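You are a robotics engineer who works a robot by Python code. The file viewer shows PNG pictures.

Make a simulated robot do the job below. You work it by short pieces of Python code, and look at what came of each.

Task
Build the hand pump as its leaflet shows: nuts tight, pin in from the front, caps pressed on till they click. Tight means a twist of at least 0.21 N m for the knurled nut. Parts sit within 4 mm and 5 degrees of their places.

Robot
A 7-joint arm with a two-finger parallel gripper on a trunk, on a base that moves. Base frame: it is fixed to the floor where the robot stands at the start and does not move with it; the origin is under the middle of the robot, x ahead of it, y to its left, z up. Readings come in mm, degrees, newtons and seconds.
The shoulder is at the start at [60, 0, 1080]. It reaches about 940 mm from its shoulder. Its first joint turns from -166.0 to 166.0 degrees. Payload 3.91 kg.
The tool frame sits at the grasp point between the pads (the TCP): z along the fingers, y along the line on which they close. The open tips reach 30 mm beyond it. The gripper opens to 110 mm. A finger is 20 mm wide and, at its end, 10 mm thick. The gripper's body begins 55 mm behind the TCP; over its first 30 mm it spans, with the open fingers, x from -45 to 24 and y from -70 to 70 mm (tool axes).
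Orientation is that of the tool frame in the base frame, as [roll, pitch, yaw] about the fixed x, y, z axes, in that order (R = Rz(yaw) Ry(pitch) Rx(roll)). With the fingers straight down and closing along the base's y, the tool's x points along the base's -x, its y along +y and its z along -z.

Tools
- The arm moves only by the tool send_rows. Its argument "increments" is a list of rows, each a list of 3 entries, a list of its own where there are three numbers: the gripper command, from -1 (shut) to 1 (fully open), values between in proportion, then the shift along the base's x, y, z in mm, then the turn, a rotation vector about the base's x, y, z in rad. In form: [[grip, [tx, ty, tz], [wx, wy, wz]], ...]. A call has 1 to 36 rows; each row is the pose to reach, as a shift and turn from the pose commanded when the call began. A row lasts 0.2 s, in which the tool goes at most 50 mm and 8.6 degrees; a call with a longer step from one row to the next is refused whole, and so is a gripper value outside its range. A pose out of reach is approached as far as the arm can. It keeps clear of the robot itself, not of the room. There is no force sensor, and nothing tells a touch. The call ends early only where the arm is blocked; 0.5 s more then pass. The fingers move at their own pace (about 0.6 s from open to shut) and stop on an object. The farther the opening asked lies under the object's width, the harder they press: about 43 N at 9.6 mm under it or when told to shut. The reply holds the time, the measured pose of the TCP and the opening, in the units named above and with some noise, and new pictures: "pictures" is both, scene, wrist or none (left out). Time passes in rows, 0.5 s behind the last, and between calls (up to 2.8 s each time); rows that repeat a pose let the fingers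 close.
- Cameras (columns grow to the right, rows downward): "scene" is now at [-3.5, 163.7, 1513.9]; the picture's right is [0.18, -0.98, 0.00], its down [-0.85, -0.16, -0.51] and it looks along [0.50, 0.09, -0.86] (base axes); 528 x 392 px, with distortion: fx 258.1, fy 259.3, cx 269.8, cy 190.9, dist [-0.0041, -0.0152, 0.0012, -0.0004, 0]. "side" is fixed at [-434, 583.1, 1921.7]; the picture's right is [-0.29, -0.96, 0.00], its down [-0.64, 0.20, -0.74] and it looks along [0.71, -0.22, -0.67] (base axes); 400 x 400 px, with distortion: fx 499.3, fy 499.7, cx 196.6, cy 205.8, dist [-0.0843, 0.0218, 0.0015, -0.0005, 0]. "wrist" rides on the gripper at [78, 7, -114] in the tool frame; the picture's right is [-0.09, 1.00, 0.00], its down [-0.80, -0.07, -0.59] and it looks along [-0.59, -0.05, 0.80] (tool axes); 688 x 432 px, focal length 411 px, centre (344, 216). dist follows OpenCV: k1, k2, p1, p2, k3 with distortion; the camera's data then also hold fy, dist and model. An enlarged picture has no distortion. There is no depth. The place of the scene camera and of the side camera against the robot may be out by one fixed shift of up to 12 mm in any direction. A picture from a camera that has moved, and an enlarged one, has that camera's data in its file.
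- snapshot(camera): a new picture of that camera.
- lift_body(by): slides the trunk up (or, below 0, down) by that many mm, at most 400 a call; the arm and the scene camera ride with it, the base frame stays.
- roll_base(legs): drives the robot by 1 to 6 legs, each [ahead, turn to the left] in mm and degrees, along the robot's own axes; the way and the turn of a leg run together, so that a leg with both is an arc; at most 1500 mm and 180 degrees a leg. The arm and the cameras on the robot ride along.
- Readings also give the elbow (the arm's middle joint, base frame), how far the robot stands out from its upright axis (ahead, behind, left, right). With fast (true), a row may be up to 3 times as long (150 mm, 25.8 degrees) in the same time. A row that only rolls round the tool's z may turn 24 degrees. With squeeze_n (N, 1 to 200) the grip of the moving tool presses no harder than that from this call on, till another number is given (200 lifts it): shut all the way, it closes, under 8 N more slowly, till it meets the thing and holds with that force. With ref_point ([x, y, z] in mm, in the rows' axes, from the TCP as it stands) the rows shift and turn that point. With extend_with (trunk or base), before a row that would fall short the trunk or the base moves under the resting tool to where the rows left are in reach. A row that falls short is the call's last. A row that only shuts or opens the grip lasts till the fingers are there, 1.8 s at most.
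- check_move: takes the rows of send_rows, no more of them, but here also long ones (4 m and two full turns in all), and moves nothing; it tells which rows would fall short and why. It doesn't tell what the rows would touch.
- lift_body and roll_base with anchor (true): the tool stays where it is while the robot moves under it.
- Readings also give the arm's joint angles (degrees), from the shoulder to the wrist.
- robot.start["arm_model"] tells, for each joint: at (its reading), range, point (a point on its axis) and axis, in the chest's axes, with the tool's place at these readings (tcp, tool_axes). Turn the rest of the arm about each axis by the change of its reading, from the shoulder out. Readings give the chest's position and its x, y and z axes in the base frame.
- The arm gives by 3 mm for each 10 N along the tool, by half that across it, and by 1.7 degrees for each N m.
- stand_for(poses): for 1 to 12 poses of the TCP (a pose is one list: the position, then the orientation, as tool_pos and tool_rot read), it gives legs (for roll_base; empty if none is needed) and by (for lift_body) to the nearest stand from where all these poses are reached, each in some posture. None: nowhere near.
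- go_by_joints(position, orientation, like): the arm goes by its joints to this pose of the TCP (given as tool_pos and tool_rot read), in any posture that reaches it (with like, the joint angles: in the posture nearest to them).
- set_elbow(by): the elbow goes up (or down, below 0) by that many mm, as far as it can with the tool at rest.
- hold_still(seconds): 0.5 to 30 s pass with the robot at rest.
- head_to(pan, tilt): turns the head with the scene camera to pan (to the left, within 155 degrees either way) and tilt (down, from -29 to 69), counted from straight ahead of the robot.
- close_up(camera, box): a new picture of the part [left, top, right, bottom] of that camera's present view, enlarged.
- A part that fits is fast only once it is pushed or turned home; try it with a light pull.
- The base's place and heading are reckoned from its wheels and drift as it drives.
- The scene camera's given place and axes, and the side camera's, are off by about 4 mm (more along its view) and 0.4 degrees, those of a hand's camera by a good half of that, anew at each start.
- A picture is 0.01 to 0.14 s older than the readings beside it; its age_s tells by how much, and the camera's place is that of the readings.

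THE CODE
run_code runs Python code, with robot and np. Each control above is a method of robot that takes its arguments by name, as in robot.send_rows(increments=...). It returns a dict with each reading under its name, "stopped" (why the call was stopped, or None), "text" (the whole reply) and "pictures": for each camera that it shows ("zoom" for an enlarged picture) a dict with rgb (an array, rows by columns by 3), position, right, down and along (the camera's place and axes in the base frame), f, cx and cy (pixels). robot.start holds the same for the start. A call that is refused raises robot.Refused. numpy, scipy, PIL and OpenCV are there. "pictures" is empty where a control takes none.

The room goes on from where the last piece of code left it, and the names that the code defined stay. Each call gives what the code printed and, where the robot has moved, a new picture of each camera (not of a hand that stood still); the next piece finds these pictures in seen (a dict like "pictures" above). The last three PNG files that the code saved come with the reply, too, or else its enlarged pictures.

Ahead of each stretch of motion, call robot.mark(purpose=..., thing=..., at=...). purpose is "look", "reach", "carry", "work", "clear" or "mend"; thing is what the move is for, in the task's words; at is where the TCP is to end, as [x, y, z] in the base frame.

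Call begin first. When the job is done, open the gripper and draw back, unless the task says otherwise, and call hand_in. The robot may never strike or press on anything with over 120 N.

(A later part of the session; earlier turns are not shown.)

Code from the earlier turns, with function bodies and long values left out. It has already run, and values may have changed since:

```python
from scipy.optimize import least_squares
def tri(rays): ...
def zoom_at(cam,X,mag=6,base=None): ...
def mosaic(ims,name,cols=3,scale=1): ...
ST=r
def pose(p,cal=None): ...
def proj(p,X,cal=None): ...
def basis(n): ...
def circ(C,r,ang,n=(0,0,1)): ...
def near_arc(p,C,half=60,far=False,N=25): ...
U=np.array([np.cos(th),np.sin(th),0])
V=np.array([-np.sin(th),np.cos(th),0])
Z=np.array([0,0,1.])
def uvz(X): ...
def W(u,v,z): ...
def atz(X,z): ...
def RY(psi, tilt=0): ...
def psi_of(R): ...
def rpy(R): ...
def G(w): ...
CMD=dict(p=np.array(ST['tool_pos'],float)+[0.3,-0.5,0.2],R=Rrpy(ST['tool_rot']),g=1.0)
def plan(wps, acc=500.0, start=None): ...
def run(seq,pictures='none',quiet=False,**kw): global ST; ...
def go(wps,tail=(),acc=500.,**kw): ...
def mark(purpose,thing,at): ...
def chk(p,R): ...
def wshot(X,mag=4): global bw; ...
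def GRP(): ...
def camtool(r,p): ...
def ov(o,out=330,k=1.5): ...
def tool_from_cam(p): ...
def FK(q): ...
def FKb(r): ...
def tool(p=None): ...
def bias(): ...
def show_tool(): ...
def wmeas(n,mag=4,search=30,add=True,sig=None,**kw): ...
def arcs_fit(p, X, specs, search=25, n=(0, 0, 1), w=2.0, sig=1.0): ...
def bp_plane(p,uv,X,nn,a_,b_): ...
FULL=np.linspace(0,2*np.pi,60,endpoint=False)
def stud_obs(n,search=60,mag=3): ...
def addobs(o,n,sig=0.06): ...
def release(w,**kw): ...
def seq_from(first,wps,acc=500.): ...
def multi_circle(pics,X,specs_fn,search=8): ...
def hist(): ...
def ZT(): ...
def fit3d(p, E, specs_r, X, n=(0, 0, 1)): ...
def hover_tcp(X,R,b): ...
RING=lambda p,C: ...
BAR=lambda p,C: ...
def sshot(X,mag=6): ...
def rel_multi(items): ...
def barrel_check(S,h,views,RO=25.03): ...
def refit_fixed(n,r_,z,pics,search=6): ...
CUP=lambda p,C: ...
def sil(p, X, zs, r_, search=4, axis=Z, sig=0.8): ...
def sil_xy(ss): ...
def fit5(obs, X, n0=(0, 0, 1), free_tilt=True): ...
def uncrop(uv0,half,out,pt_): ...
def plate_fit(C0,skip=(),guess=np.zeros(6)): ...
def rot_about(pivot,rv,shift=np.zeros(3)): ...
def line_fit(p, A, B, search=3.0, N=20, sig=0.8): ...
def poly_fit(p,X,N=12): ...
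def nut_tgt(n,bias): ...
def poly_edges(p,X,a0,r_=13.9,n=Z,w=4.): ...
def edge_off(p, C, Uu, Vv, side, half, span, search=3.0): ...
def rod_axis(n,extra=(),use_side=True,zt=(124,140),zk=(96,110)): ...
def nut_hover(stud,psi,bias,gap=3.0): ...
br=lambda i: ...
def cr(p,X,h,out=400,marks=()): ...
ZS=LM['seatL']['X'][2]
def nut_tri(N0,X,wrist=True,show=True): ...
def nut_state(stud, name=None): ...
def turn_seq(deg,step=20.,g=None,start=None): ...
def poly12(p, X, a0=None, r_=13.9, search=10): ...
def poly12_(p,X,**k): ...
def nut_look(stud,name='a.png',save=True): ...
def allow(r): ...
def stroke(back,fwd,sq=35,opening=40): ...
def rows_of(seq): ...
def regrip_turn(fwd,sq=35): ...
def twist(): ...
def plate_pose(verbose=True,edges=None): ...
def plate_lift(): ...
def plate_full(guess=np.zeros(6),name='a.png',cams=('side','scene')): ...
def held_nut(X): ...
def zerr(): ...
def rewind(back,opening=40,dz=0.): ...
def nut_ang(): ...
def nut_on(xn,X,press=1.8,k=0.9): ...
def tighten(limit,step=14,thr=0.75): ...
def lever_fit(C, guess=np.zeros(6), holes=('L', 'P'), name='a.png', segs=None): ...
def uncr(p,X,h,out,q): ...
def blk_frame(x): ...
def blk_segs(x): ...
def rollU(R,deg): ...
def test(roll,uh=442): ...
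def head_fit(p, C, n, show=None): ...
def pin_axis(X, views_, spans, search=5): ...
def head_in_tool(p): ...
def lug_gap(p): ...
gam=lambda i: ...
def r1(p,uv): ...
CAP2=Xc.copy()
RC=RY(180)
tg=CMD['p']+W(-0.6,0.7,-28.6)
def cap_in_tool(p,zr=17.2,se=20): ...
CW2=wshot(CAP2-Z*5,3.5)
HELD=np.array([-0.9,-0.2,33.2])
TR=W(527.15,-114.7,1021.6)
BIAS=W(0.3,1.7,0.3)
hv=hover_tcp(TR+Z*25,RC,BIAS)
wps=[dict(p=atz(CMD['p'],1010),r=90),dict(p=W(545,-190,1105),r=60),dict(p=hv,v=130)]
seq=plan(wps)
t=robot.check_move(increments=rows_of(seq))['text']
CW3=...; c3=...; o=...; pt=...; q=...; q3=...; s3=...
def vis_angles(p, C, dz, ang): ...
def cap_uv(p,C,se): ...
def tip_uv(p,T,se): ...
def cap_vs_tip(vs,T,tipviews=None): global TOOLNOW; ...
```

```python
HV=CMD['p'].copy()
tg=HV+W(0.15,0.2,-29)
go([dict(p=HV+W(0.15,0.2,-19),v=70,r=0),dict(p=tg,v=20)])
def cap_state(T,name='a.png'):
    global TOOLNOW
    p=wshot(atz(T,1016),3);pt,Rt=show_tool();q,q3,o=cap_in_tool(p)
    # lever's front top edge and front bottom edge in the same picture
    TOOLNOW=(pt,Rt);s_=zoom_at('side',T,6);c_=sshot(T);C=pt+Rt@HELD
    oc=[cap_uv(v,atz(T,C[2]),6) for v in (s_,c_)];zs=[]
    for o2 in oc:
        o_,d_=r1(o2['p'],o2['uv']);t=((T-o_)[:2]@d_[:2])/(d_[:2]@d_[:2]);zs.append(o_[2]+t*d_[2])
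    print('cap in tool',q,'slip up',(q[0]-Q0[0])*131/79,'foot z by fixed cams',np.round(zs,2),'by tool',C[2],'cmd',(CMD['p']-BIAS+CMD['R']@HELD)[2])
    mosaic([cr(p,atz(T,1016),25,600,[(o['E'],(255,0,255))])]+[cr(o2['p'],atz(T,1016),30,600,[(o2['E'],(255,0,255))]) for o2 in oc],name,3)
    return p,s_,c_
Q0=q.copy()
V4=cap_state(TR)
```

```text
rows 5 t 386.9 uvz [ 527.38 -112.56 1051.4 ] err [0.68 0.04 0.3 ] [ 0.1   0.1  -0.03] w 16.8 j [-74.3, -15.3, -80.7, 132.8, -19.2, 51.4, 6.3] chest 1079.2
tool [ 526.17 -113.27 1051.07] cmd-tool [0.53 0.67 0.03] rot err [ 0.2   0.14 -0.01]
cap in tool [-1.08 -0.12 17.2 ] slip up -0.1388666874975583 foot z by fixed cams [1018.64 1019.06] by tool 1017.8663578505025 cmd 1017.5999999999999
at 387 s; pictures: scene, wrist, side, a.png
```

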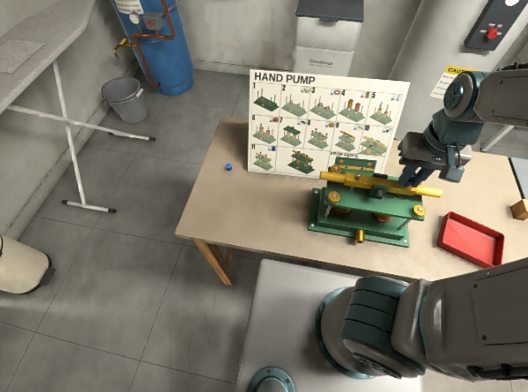

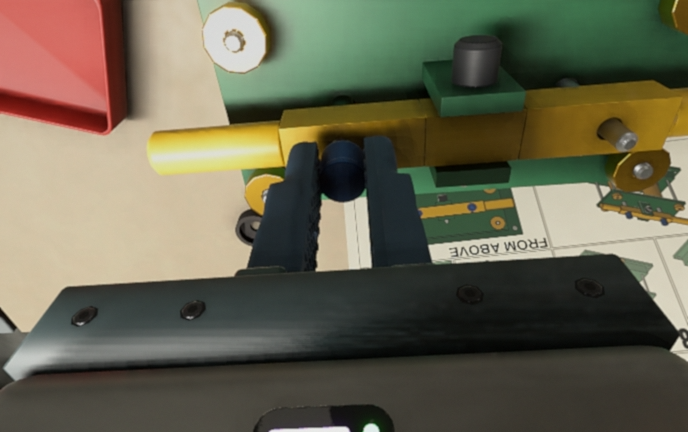

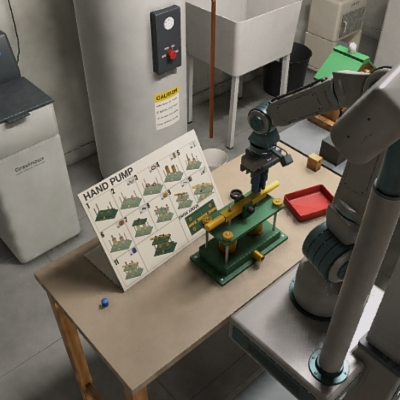

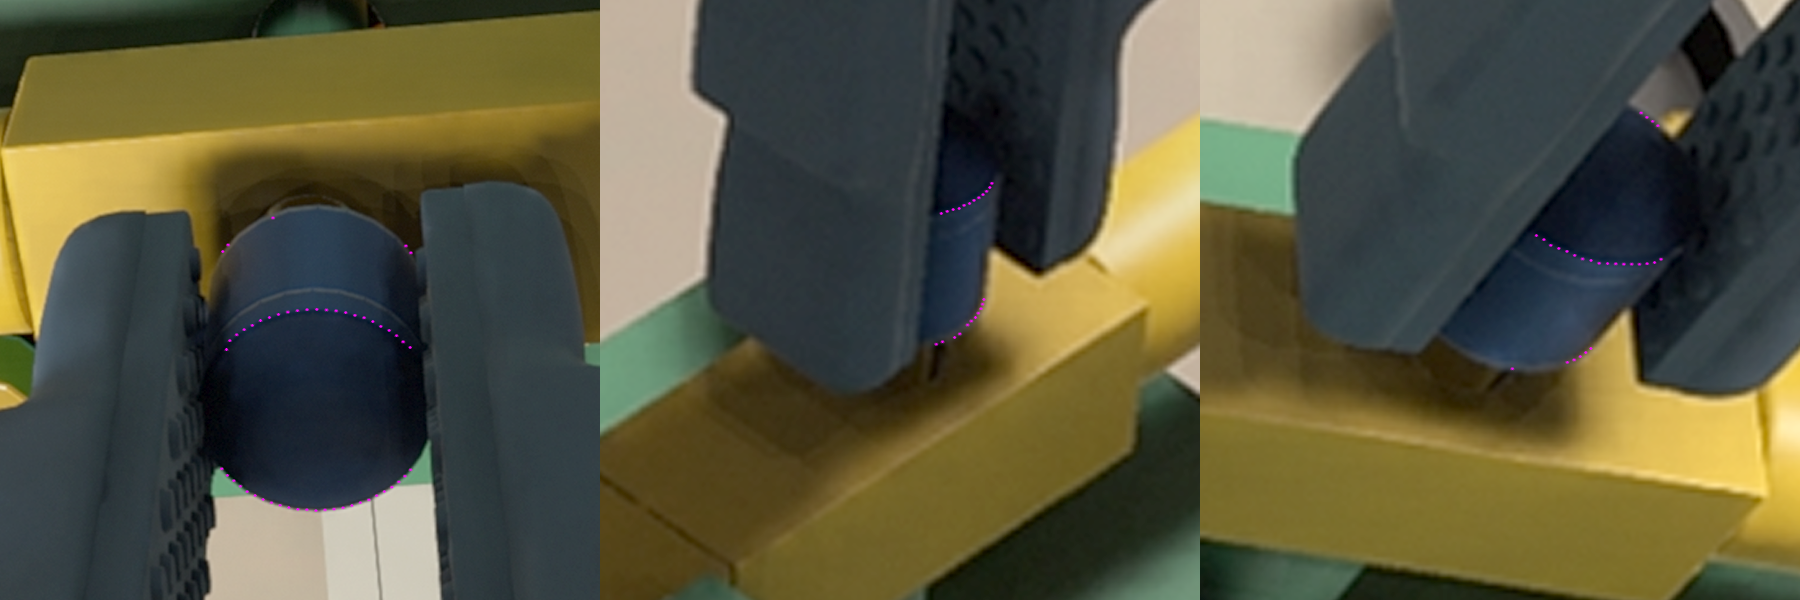

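```python
P_C0=CMD['p'].copy()
tg=P_C0+W(0,-0.3,-10)
mark('work','blue cap',tg)
go([dict(p=tg,v=20)])
V5=cap_state(TR)
```

```text
rows 3 t 388.0 uvz [ 526.79 -115.36 1042.3 ] err [ 0.09 -2.46  1.2 ] [0.1  0.   0.07] w 16.8 j [-78.0, -15.2, -84.8, 133.6, -19.9, 49.6, 6.6] chest 1080.1
tool [ 527.09 -115.85 1043.48] cmd-tool [-0.39  2.95 -2.38] rot err [ 0.08 -0.01  0.16]
cap in tool [-1.08 -0.13 17.2 ] slip up -0.14137120169447595 foot z by fixed cams [1010.49 1010.7 ] by tool 1010.2842143904816 cmd 1007.5999999999999
at 388 s; pictures: scene, wrist, side, a.png
```

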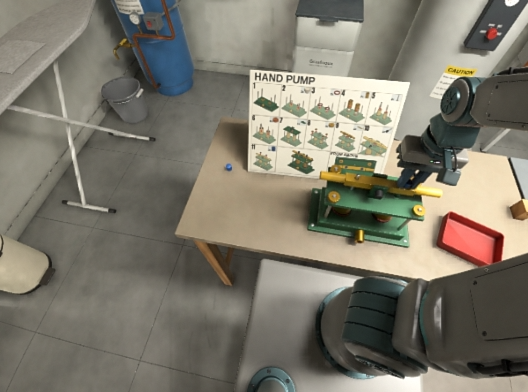

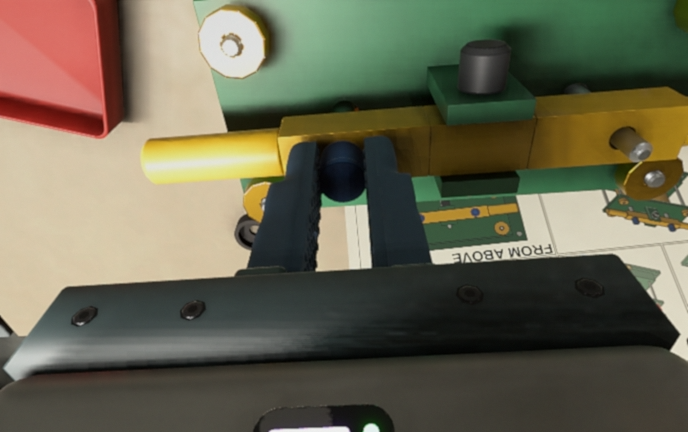

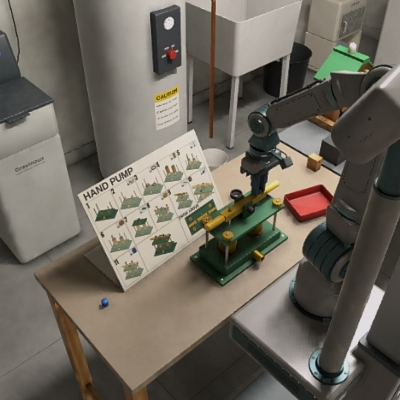

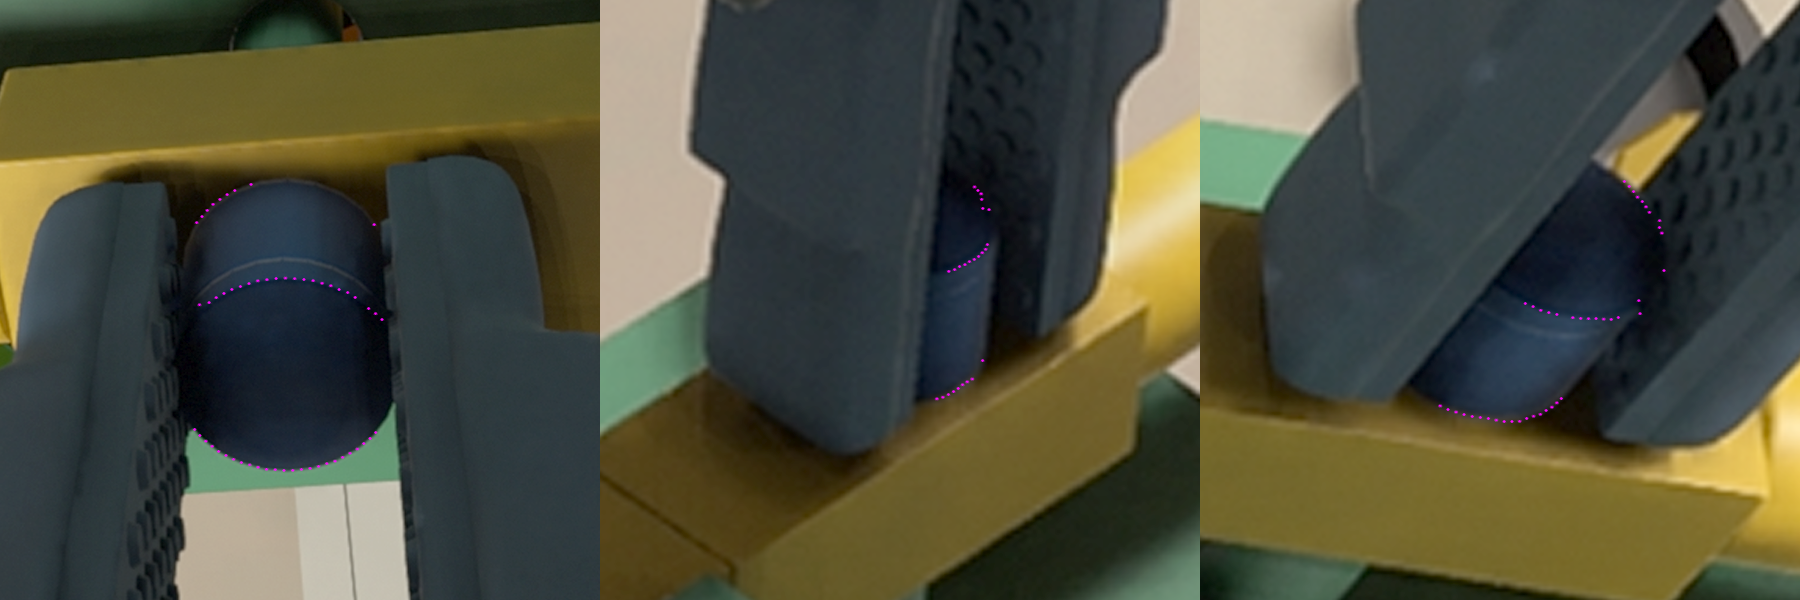

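```python
tg=P_C0+W(0,-0.3,-18.5)
mark('work','blue cap',tg)
go([dict(p=tg,v=15)])
V6=cap_state(TR)
```

```text
rows 3 t 388.8 uvz [ 527.1  -115.39 1040.3 ] err [ 0.4  -2.49  7.7 ] [ 0.1  -0.2  -0.03] w 17.0 j [-79.3, -15.0, -86.3, 133.6, -19.8, 49.0, 6.5] chest 1078.9
tool [ 526.22 -114.35 1039.95] cmd-tool [ 0.48  1.45 -7.35] rot err [ 0.19 -0.07 -0.02]
cap in tool [-2.07 -0.17 17.2 ] slip up -1.779929383136126 foot z by fixed cams [1010.55 1011.6 ] by tool 1006.7472604359477 cmd 999.0999999999999
at 389 s; pictures: scene, wrist, side, a.png
```

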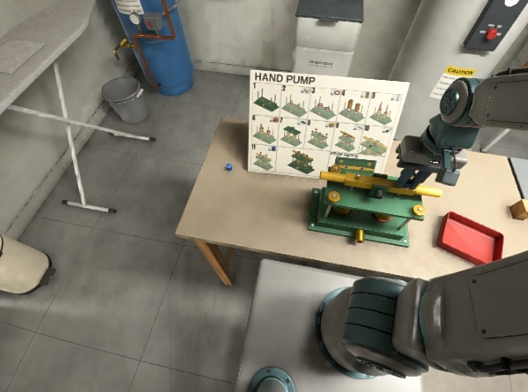

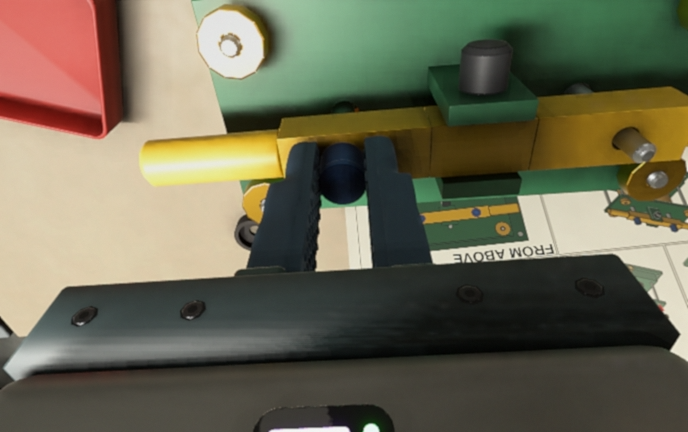

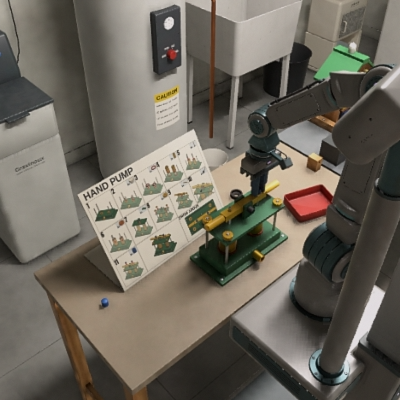

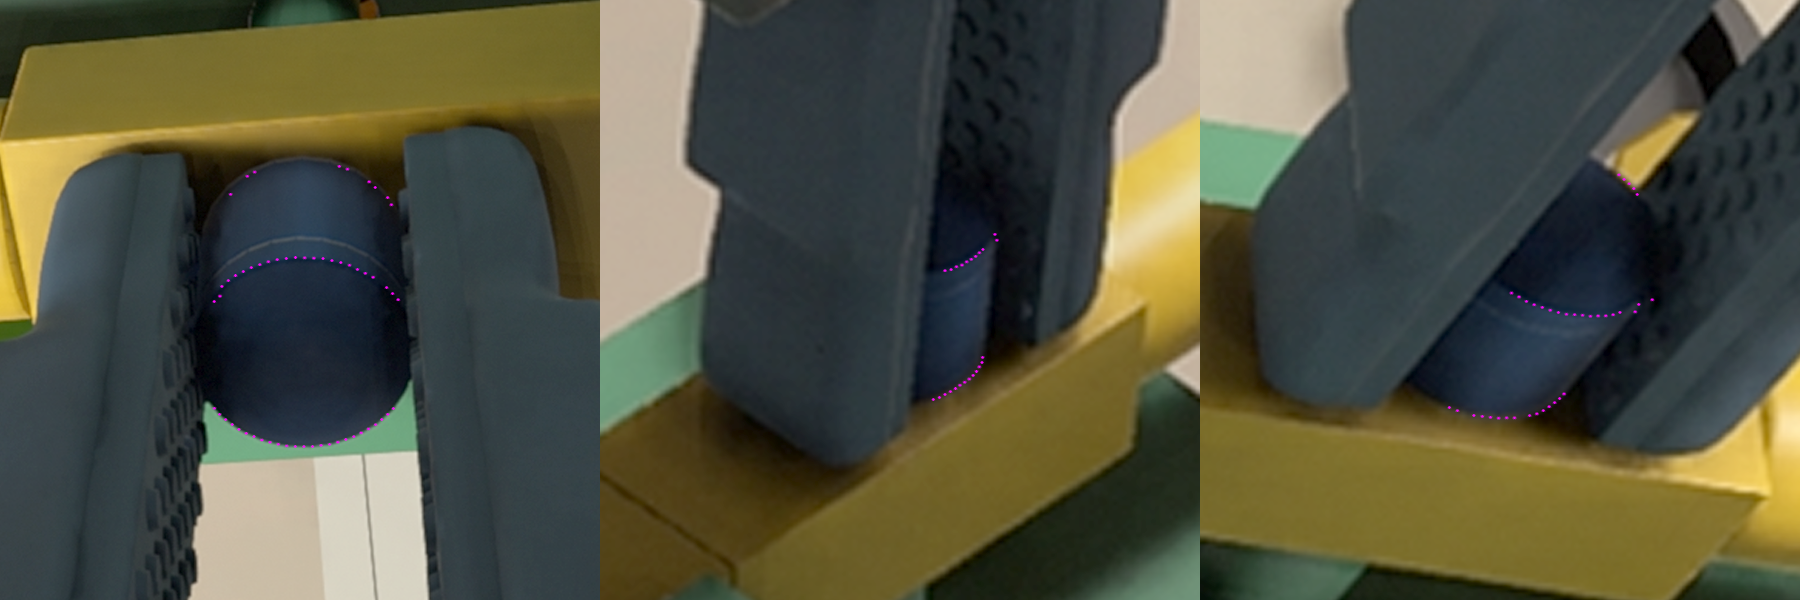

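```python
tg=CMD['p']+Z*10.7
mark('work','blue cap',tg)
go([dict(p=tg,v=20)])
V7=cap_state(TR)
xl2,_=lever_fit(W(527.45,-59.44,ZS+133),holes=('L',),name=None,segs=[((a,v0,z),(a,v1,z)) for a,z in ((-11.5,0),(11.5,0),(-11.5,-19.5)) for v0,v1 in ((72,45),(45,25))]+[((-11.5,v0,-19.5),(-11.5,v1,-19.5)) for v0,v1 in ((-25,-45),(-55,-72))])
mosaic([cr(p,atz(TR,1005),40,600) for p in (V5[1],V6[1],V7[1],V5[2],V6[2],V7[2])],'b.png',3)
```

```text
rows 3 t 389.7 uvz [ 525.71 -115.32 1042.3 ] err [-0.99 -2.42 -1.  ] [ 0.1  -0.   -0.03] w 16.9 j [-77.3, -15.1, -84.4, 133.7, -19.7, 49.5, 6.4] chest 1079.0
tool [ 525.85 -114.6  1042.73] cmd-tool [0.85 1.7  0.57] rot err [ 0.31  0.01 -0.04]
cap in tool [-2.18 -0.21 17.2 ] slip up -1.9555265321218973 foot z by fixed cams [1011.41 1011.58] by tool 1009.5250893940473 cmd 1009.8
lever shift [-0.8  -0.21 -0.14] rot [-0.02 -0.2  -0.05] n 2 13 med px 0.07
at 390 s; pictures: scene, wrist, side, a.png, b.png
```

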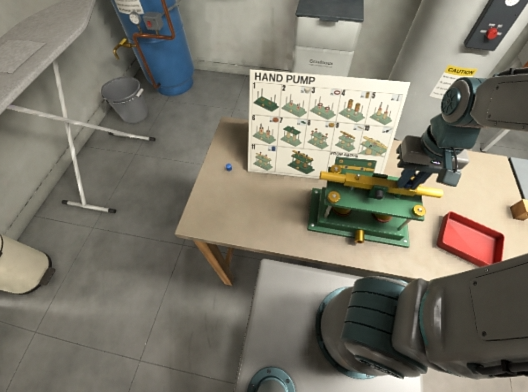

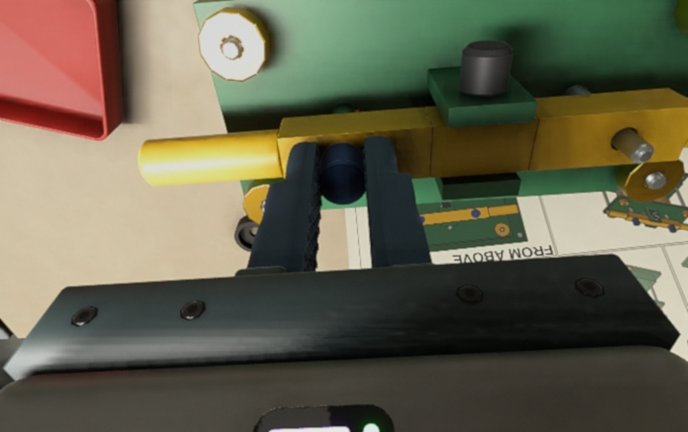

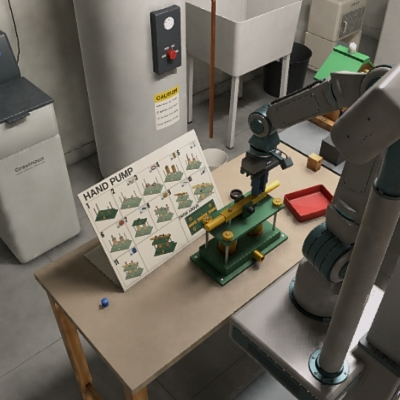

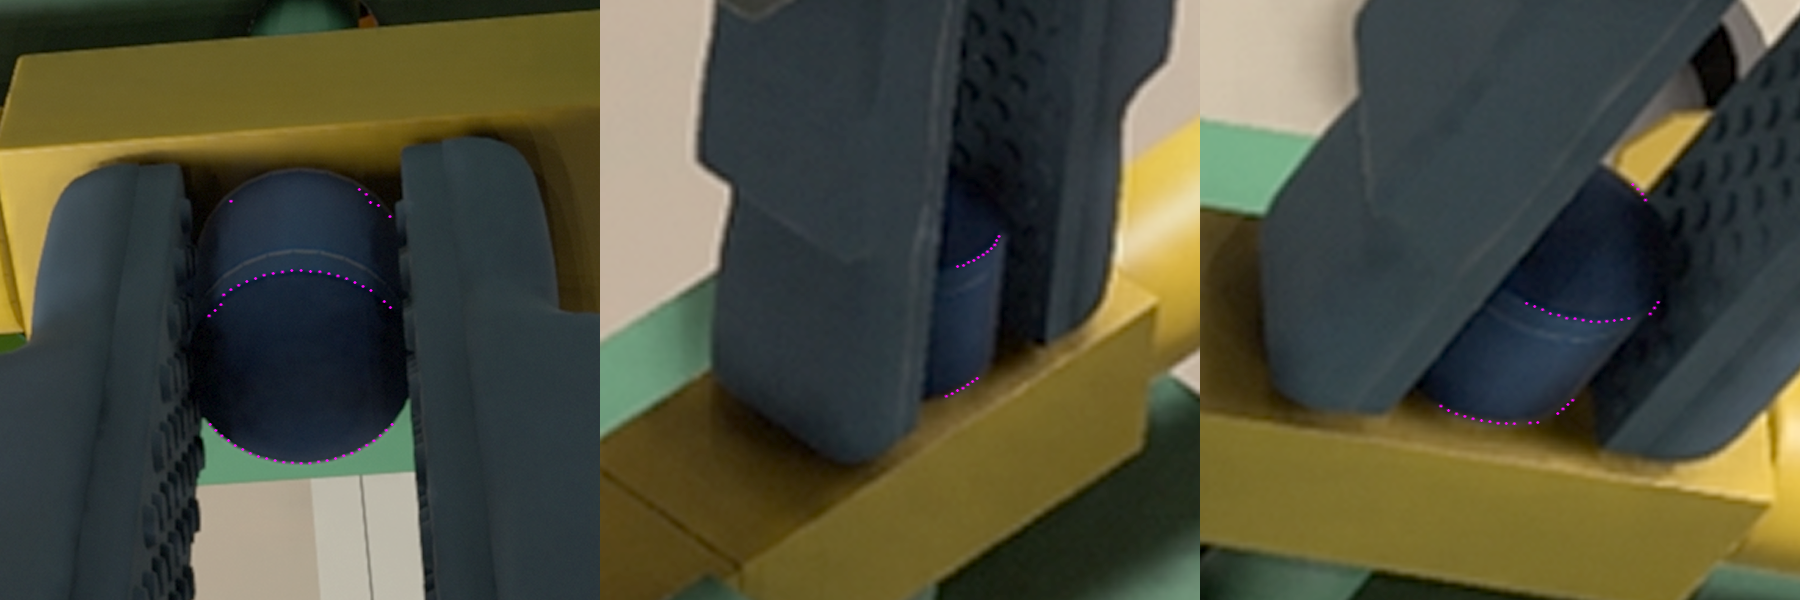

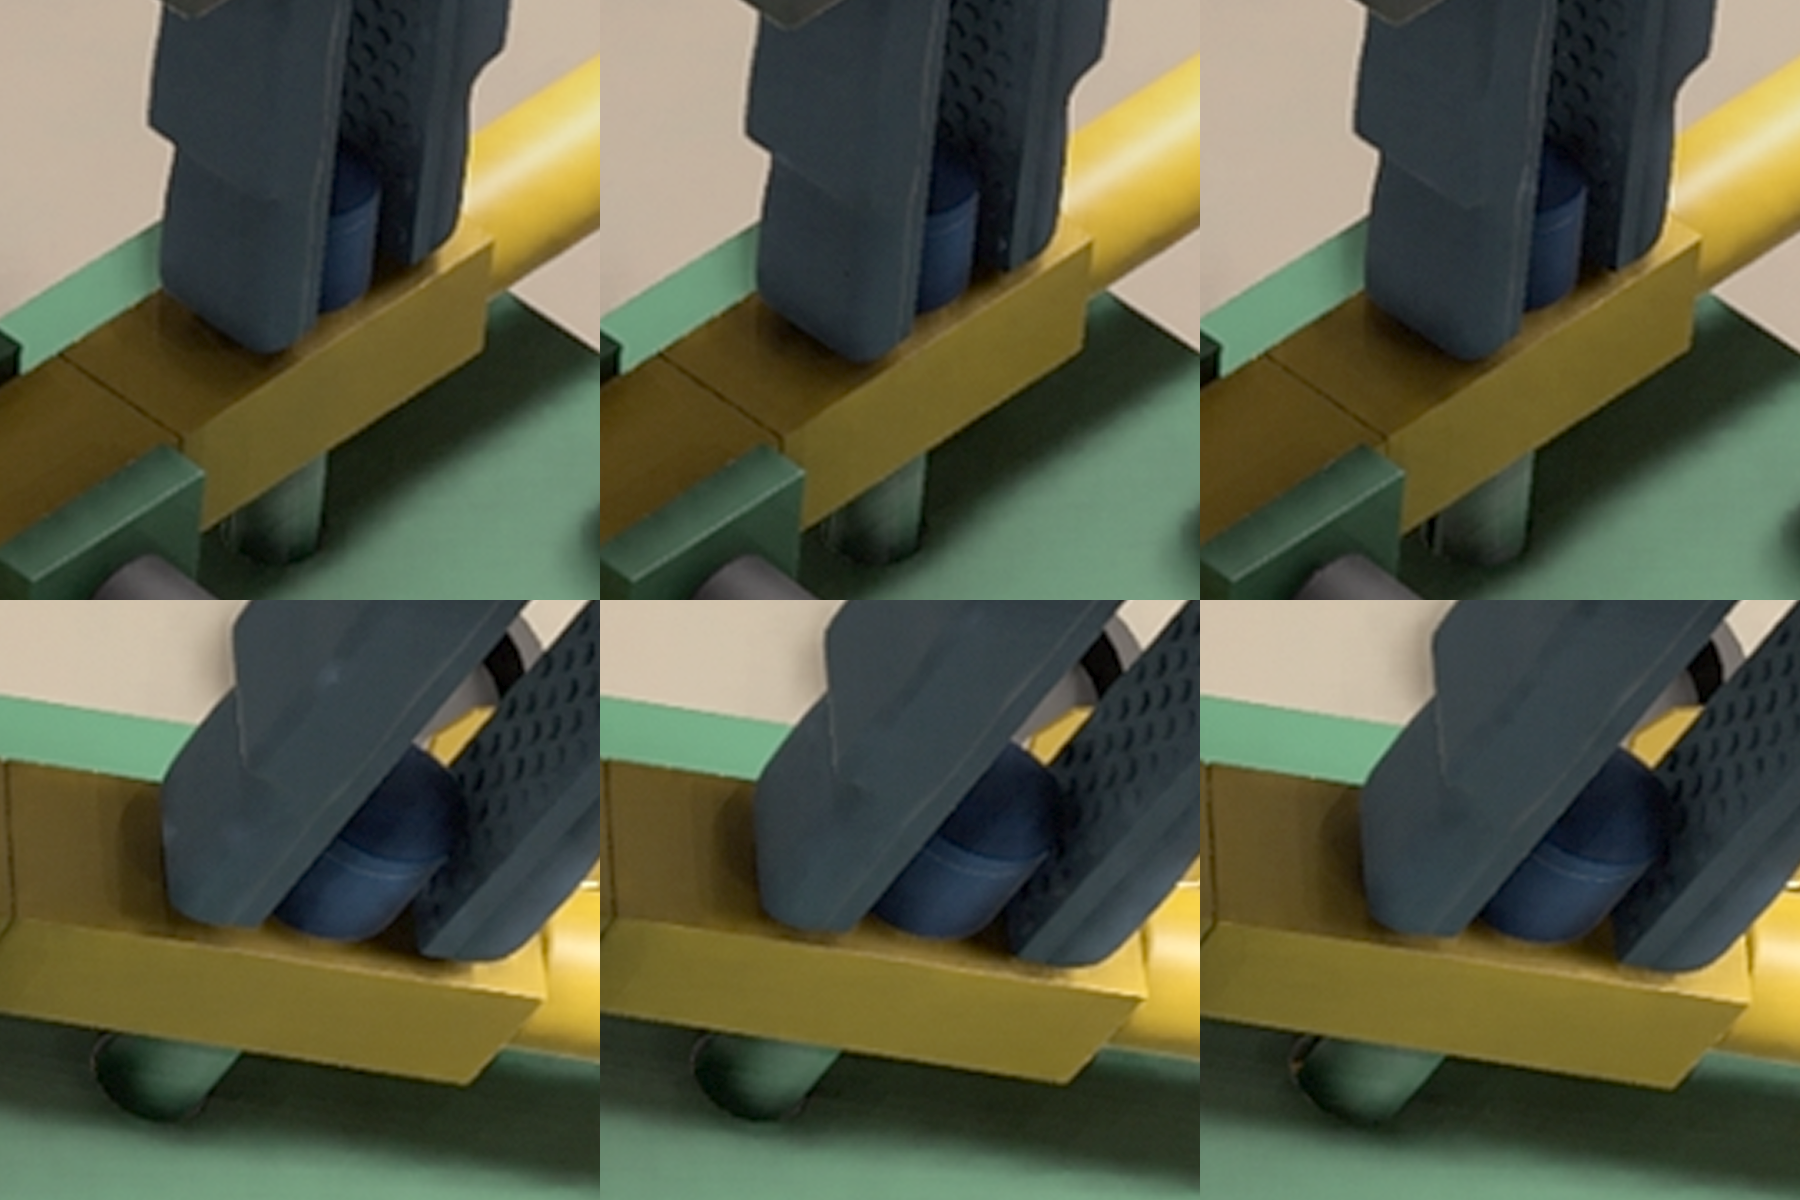

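```python
tg=CMD['p']+Z*4.5+W(0.4,0.2,0)
mark('work','blue cap',tg)
go([dict(p=tg,v=15)])
V8=cap_state(TR)
SEGR=[((a,v0,z),(a,v1,z)) for a,z in ((-11.5,0),(11.5,0),(-11.5,-19.5)) for v0,v1 in ((72,45),(45,25))]+[((-11.5,v0,z),(-11.5,v1,z)) for v0,v1 in ((-25,-45),(-55,-72)) for z in (0,-19.5)]
xl2,_=lever_fit(W(527.45,-59.44,ZS+133),holes=('L',),name=None,segs=SEGR)
mosaic([cr(p,atz(TR,1005),40,600) for p in (V6[1],V7[1],V8[1],V6[2],V7[2],V8[2])],'b.png',3)
```

```text
rows 2 t 390.4 uvz [ 526.81 -112.85 1047.1 ] err [-0.29 -0.15 -0.7 ] [ 0.    0.1  -0.03] w 16.9 j [-76.1, -15.1, -82.6, 133.2, -19.4, 50.6, 6.5] chest 1079.4
tool [ 527.26 -113.97 1048.12] cmd-tool [-0.16  1.27 -0.32] rot err [0.14 0.1  0.05]
cap in tool [-2.15 -0.22 17.2 ] slip up -1.9212884552944125 foot z by fixed cams [1016.16 1017.75] by tool 1014.9207224948032 cmd 1014.3
lever shift [-0.15 -0.68 -1.07] rot [-0.01  0.   -0.23] n 2 17 med px 0.16
at 391 s; pictures: scene, wrist, side, a.png, b.png
```

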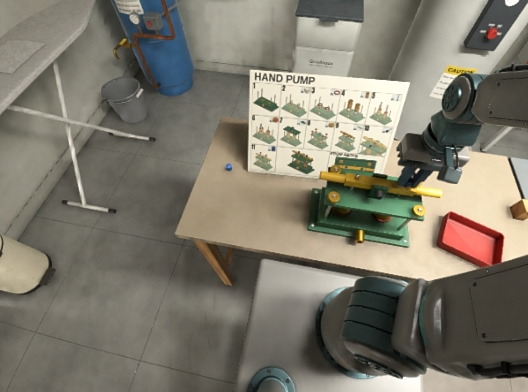

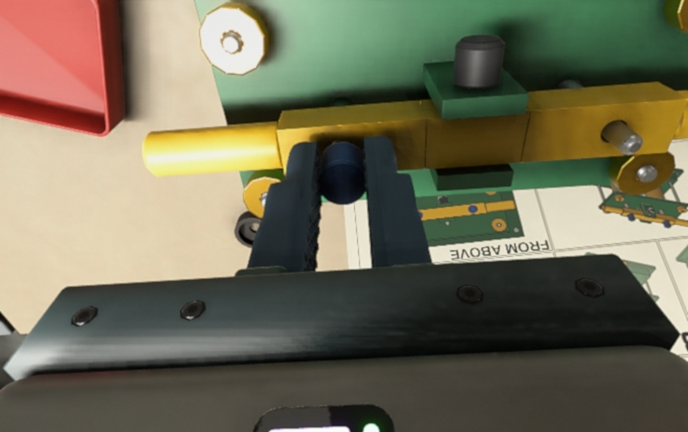

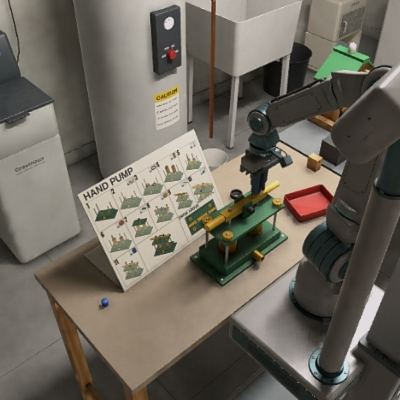

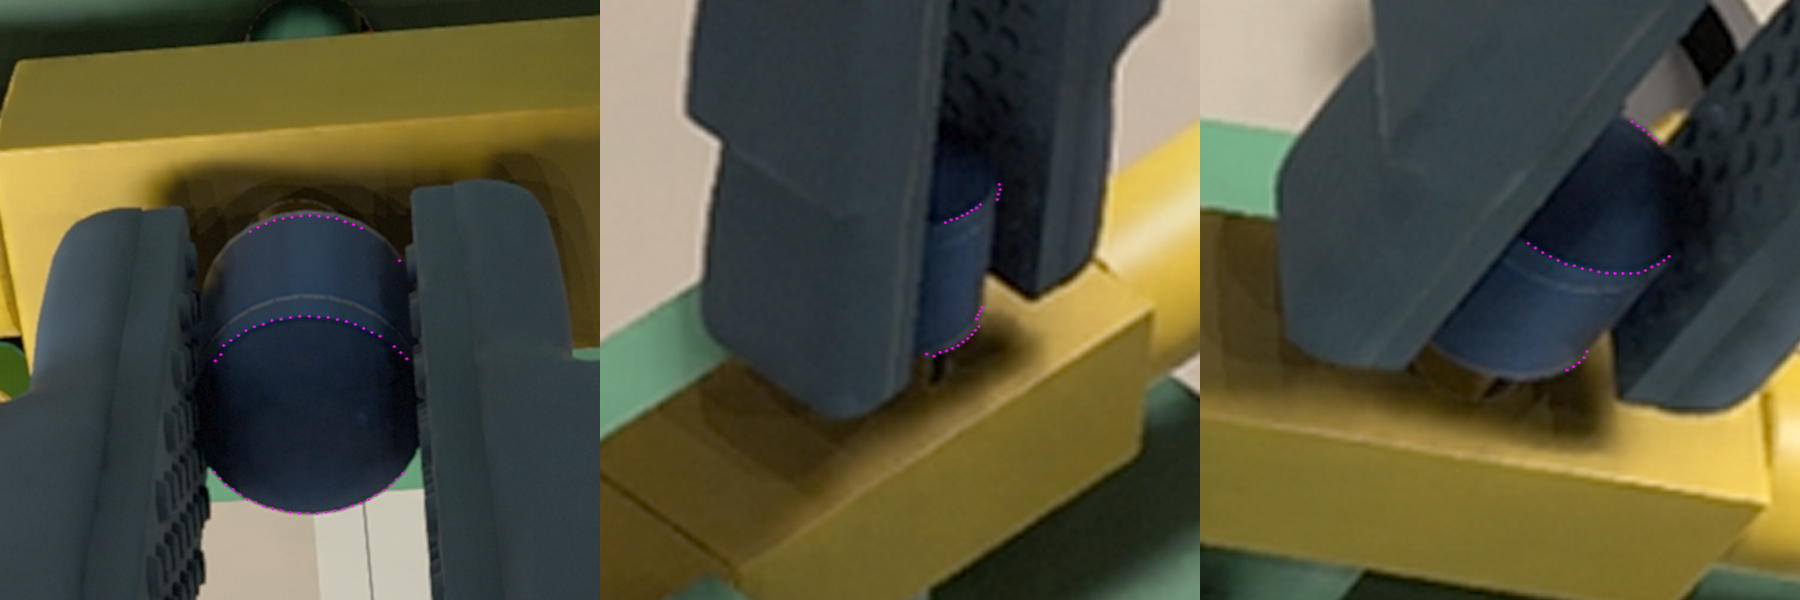

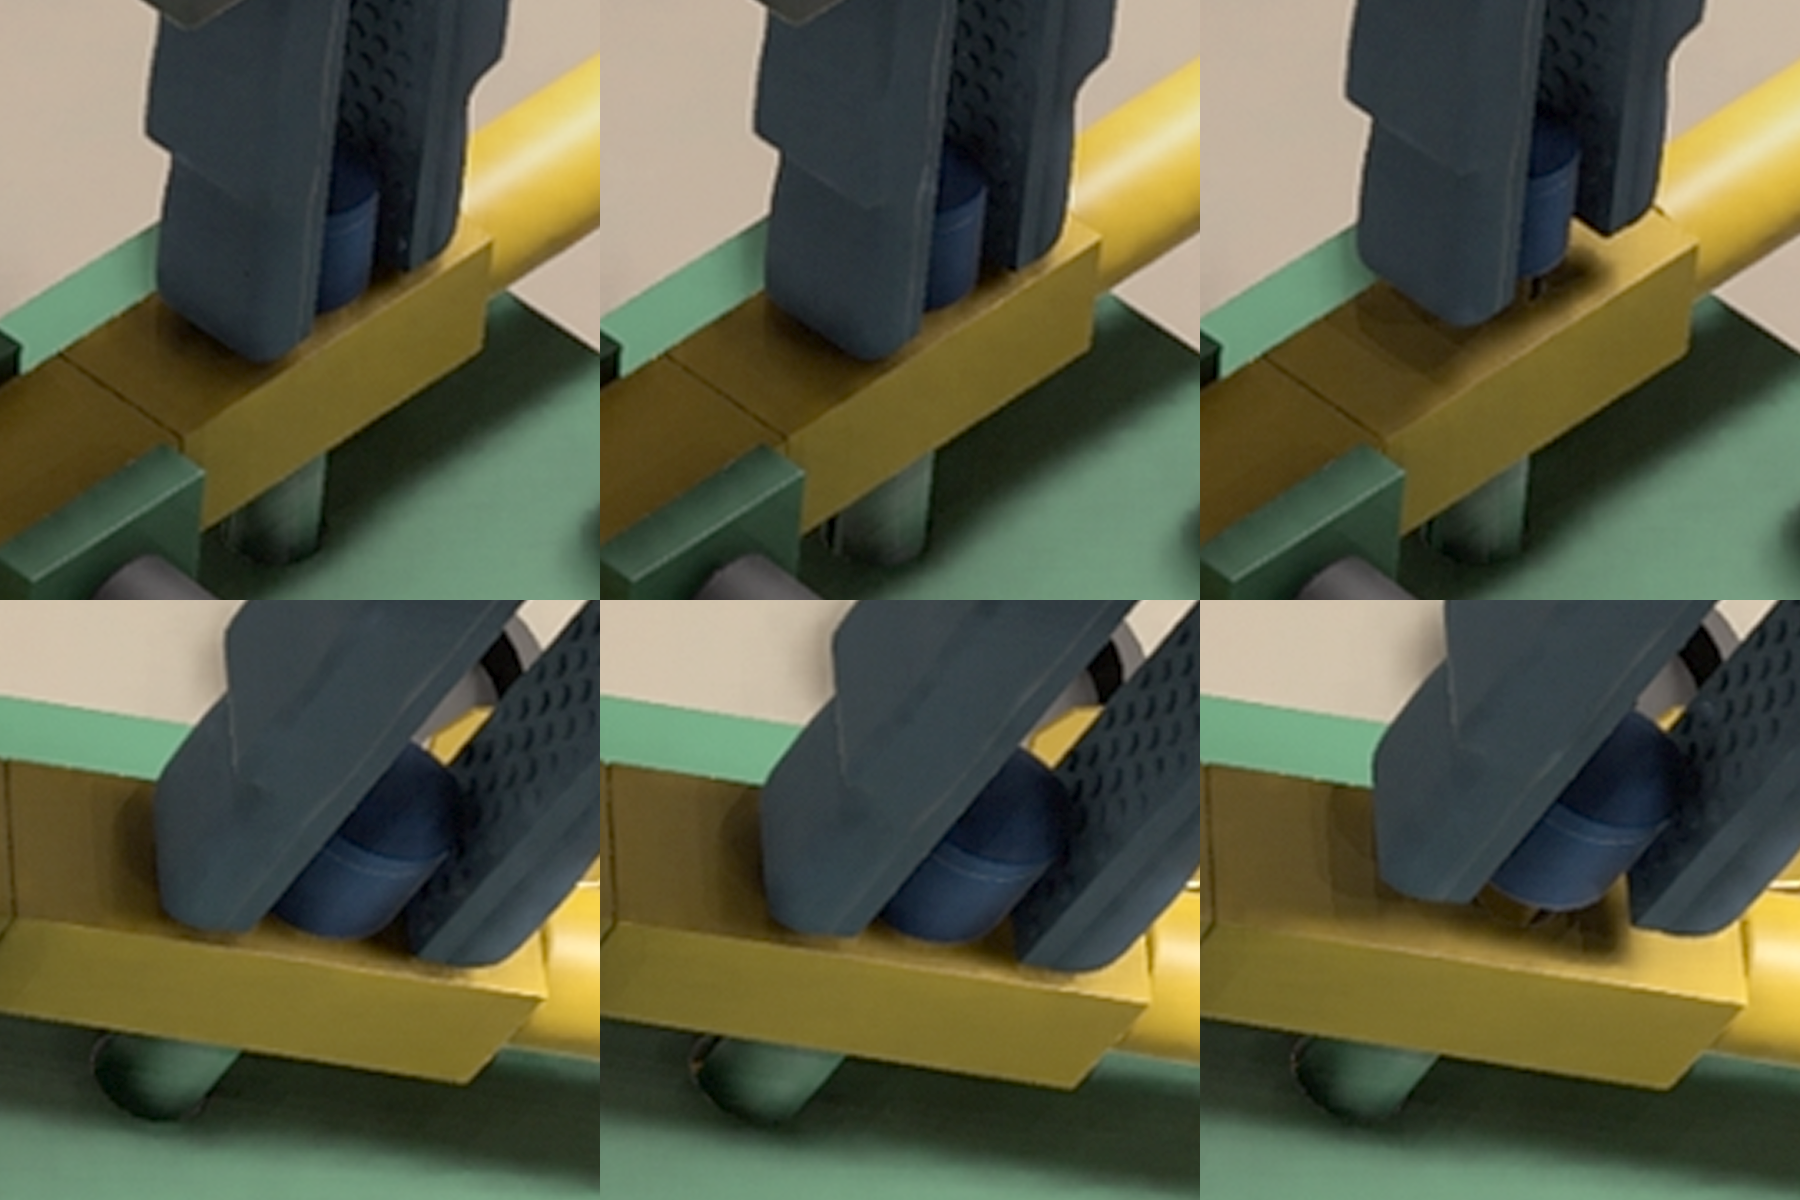

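```python
def rel_cap(vs,sgn=-1,zg=1.0,name='a.png',tooln=None,free=False):
    # cap's foot centre relative to the lever's top at its hole; each picture is tied to the lever by its edges
    global TOOLNOW
    C0=W(527.1,-59.8,1008.9);P=lambda a,v,z:C0+U*a+V*v+Z*z
    segs=[(P(-11.5,sgn*22,0),P(-11.5,sgn*40,0)),(P(-11.5,sgn*55,0),P(-11.5,sgn*73,0)),(P(-11.5,sgn*25,-19.5),P(-11.5,sgn*70,-19.5)),(P(-8,sgn*19.6,0),P(8,sgn*19.6,0)),(P(-11.5,sgn*LEND,-3),P(-11.5,sgn*LEND,-17))]
    T=P(0,sgn*55.05,zg);RS=[];ims=[]
    TOOLNOW=tooln or (T+Z*32,RC)
    if free: TOOLNOW=(T+Z*500,RC)
    for p in vs:
        wr=p['cam']=='wrist';sh=np.zeros(2);mk=[]
        for se in (12 if wr else 4,4 if wr else 2):
            A=[];b=[];mk=[]
            for a,b_ in segs:
                uv=proj(p,np.array([a,b_]));H,Wd=p['rgb'].shape[:2]
                if uv.min()<3 or uv[:,0].max()>Wd-3 or uv[:,1].max()>H-3: continue
                t=uv[1]-uv[0];nr=np.array([t[1],-t[0]])/np.linalg.norm(t)
                o_,d_=r1(p,uv.mean(0)+sh);m=(a+b_)/2;dl=o_+d_*((m-o_)@d_)-m
                E=line_fit(p,a+dl,b_+dl,se,10,1.1 if wr else 0.8);A.append(nr);b.append(np.median((E-uv[0])@nr));mk.append((E,(0,255,0)))
            A=np.array(A);b=np.array(b);sh=least_squares(lambda s:np.r_[A@s-b,s*0.02],sh,loss='soft_l1',f_scale=0.3).x
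        o=cap_uv(p,T,14 if wr else 5);RS.append(r1(p,o['uv']-sh));ims.append(cr(p,T+V*sgn*-5,40,640,mk+[(o['E'],(255,0,255))]))
        print('  ',p['cam'],np.round(sh,1),np.round(A@sh-b,1),round(o['rms'],2))
    x,res=tri(RS);print('foot rel lever',uvz(x-P(0,sgn*55.05,0)),np.round(res,2));mosaic(ims,name,3);return x-P(0,sgn*55.05,0)
LEND=75.5
for vv,n in ((V4,'c.png'),(V5,'a.png'),(V6,'b.png')): rel_cap(vv,zg=9.5 if vv is V4 else 1.2,name=n)
```

```text
wrist [ 7.4 -7. ] [ 0.1 -0.  -0.   0.7  1.3] 0.08
   side [ 2. -1.] [-1.7 -0.   0.  -0.4 -1.9] 0.08
   scene [0.4 0.2] [-0.3  0.1 -0.1 -0.4 -0.8] 0.13
foot rel lever [1.71 0.28 8.17] [0.22 0.21 0.18]
   wrist [-11.   3.] [-2.3  0.1  0.8  0.6  0.7] 0.03
   side [ 0.  -0.3] [-0.4 -1.1  0.4 -0.4 -1.8] 0.21
   scene [0.7 0.5] [-1.4  0.1 -0.  -0.4 -1.7] 0.16
foot rel lever [0.   0.4  2.27] [0.22 0.17 0.07]
   wrist [  1.2 -11.2] [-1.9  0.4 -0.  -0.9 -1.8] 0.08
   side [ 1.7 -1.5] [-0.4 -1.1  0.4 -0.4 -1.9] 0.18
   scene [-0.2 -1.3] [ 0.2 -0.7  1.1  0.4  0.7] 0.27
foot rel lever [ 0.67 -0.03  1.05] [0.26 0.37 0.6 ]
at 391 s; pictures: c.png, a.png, b.png
```

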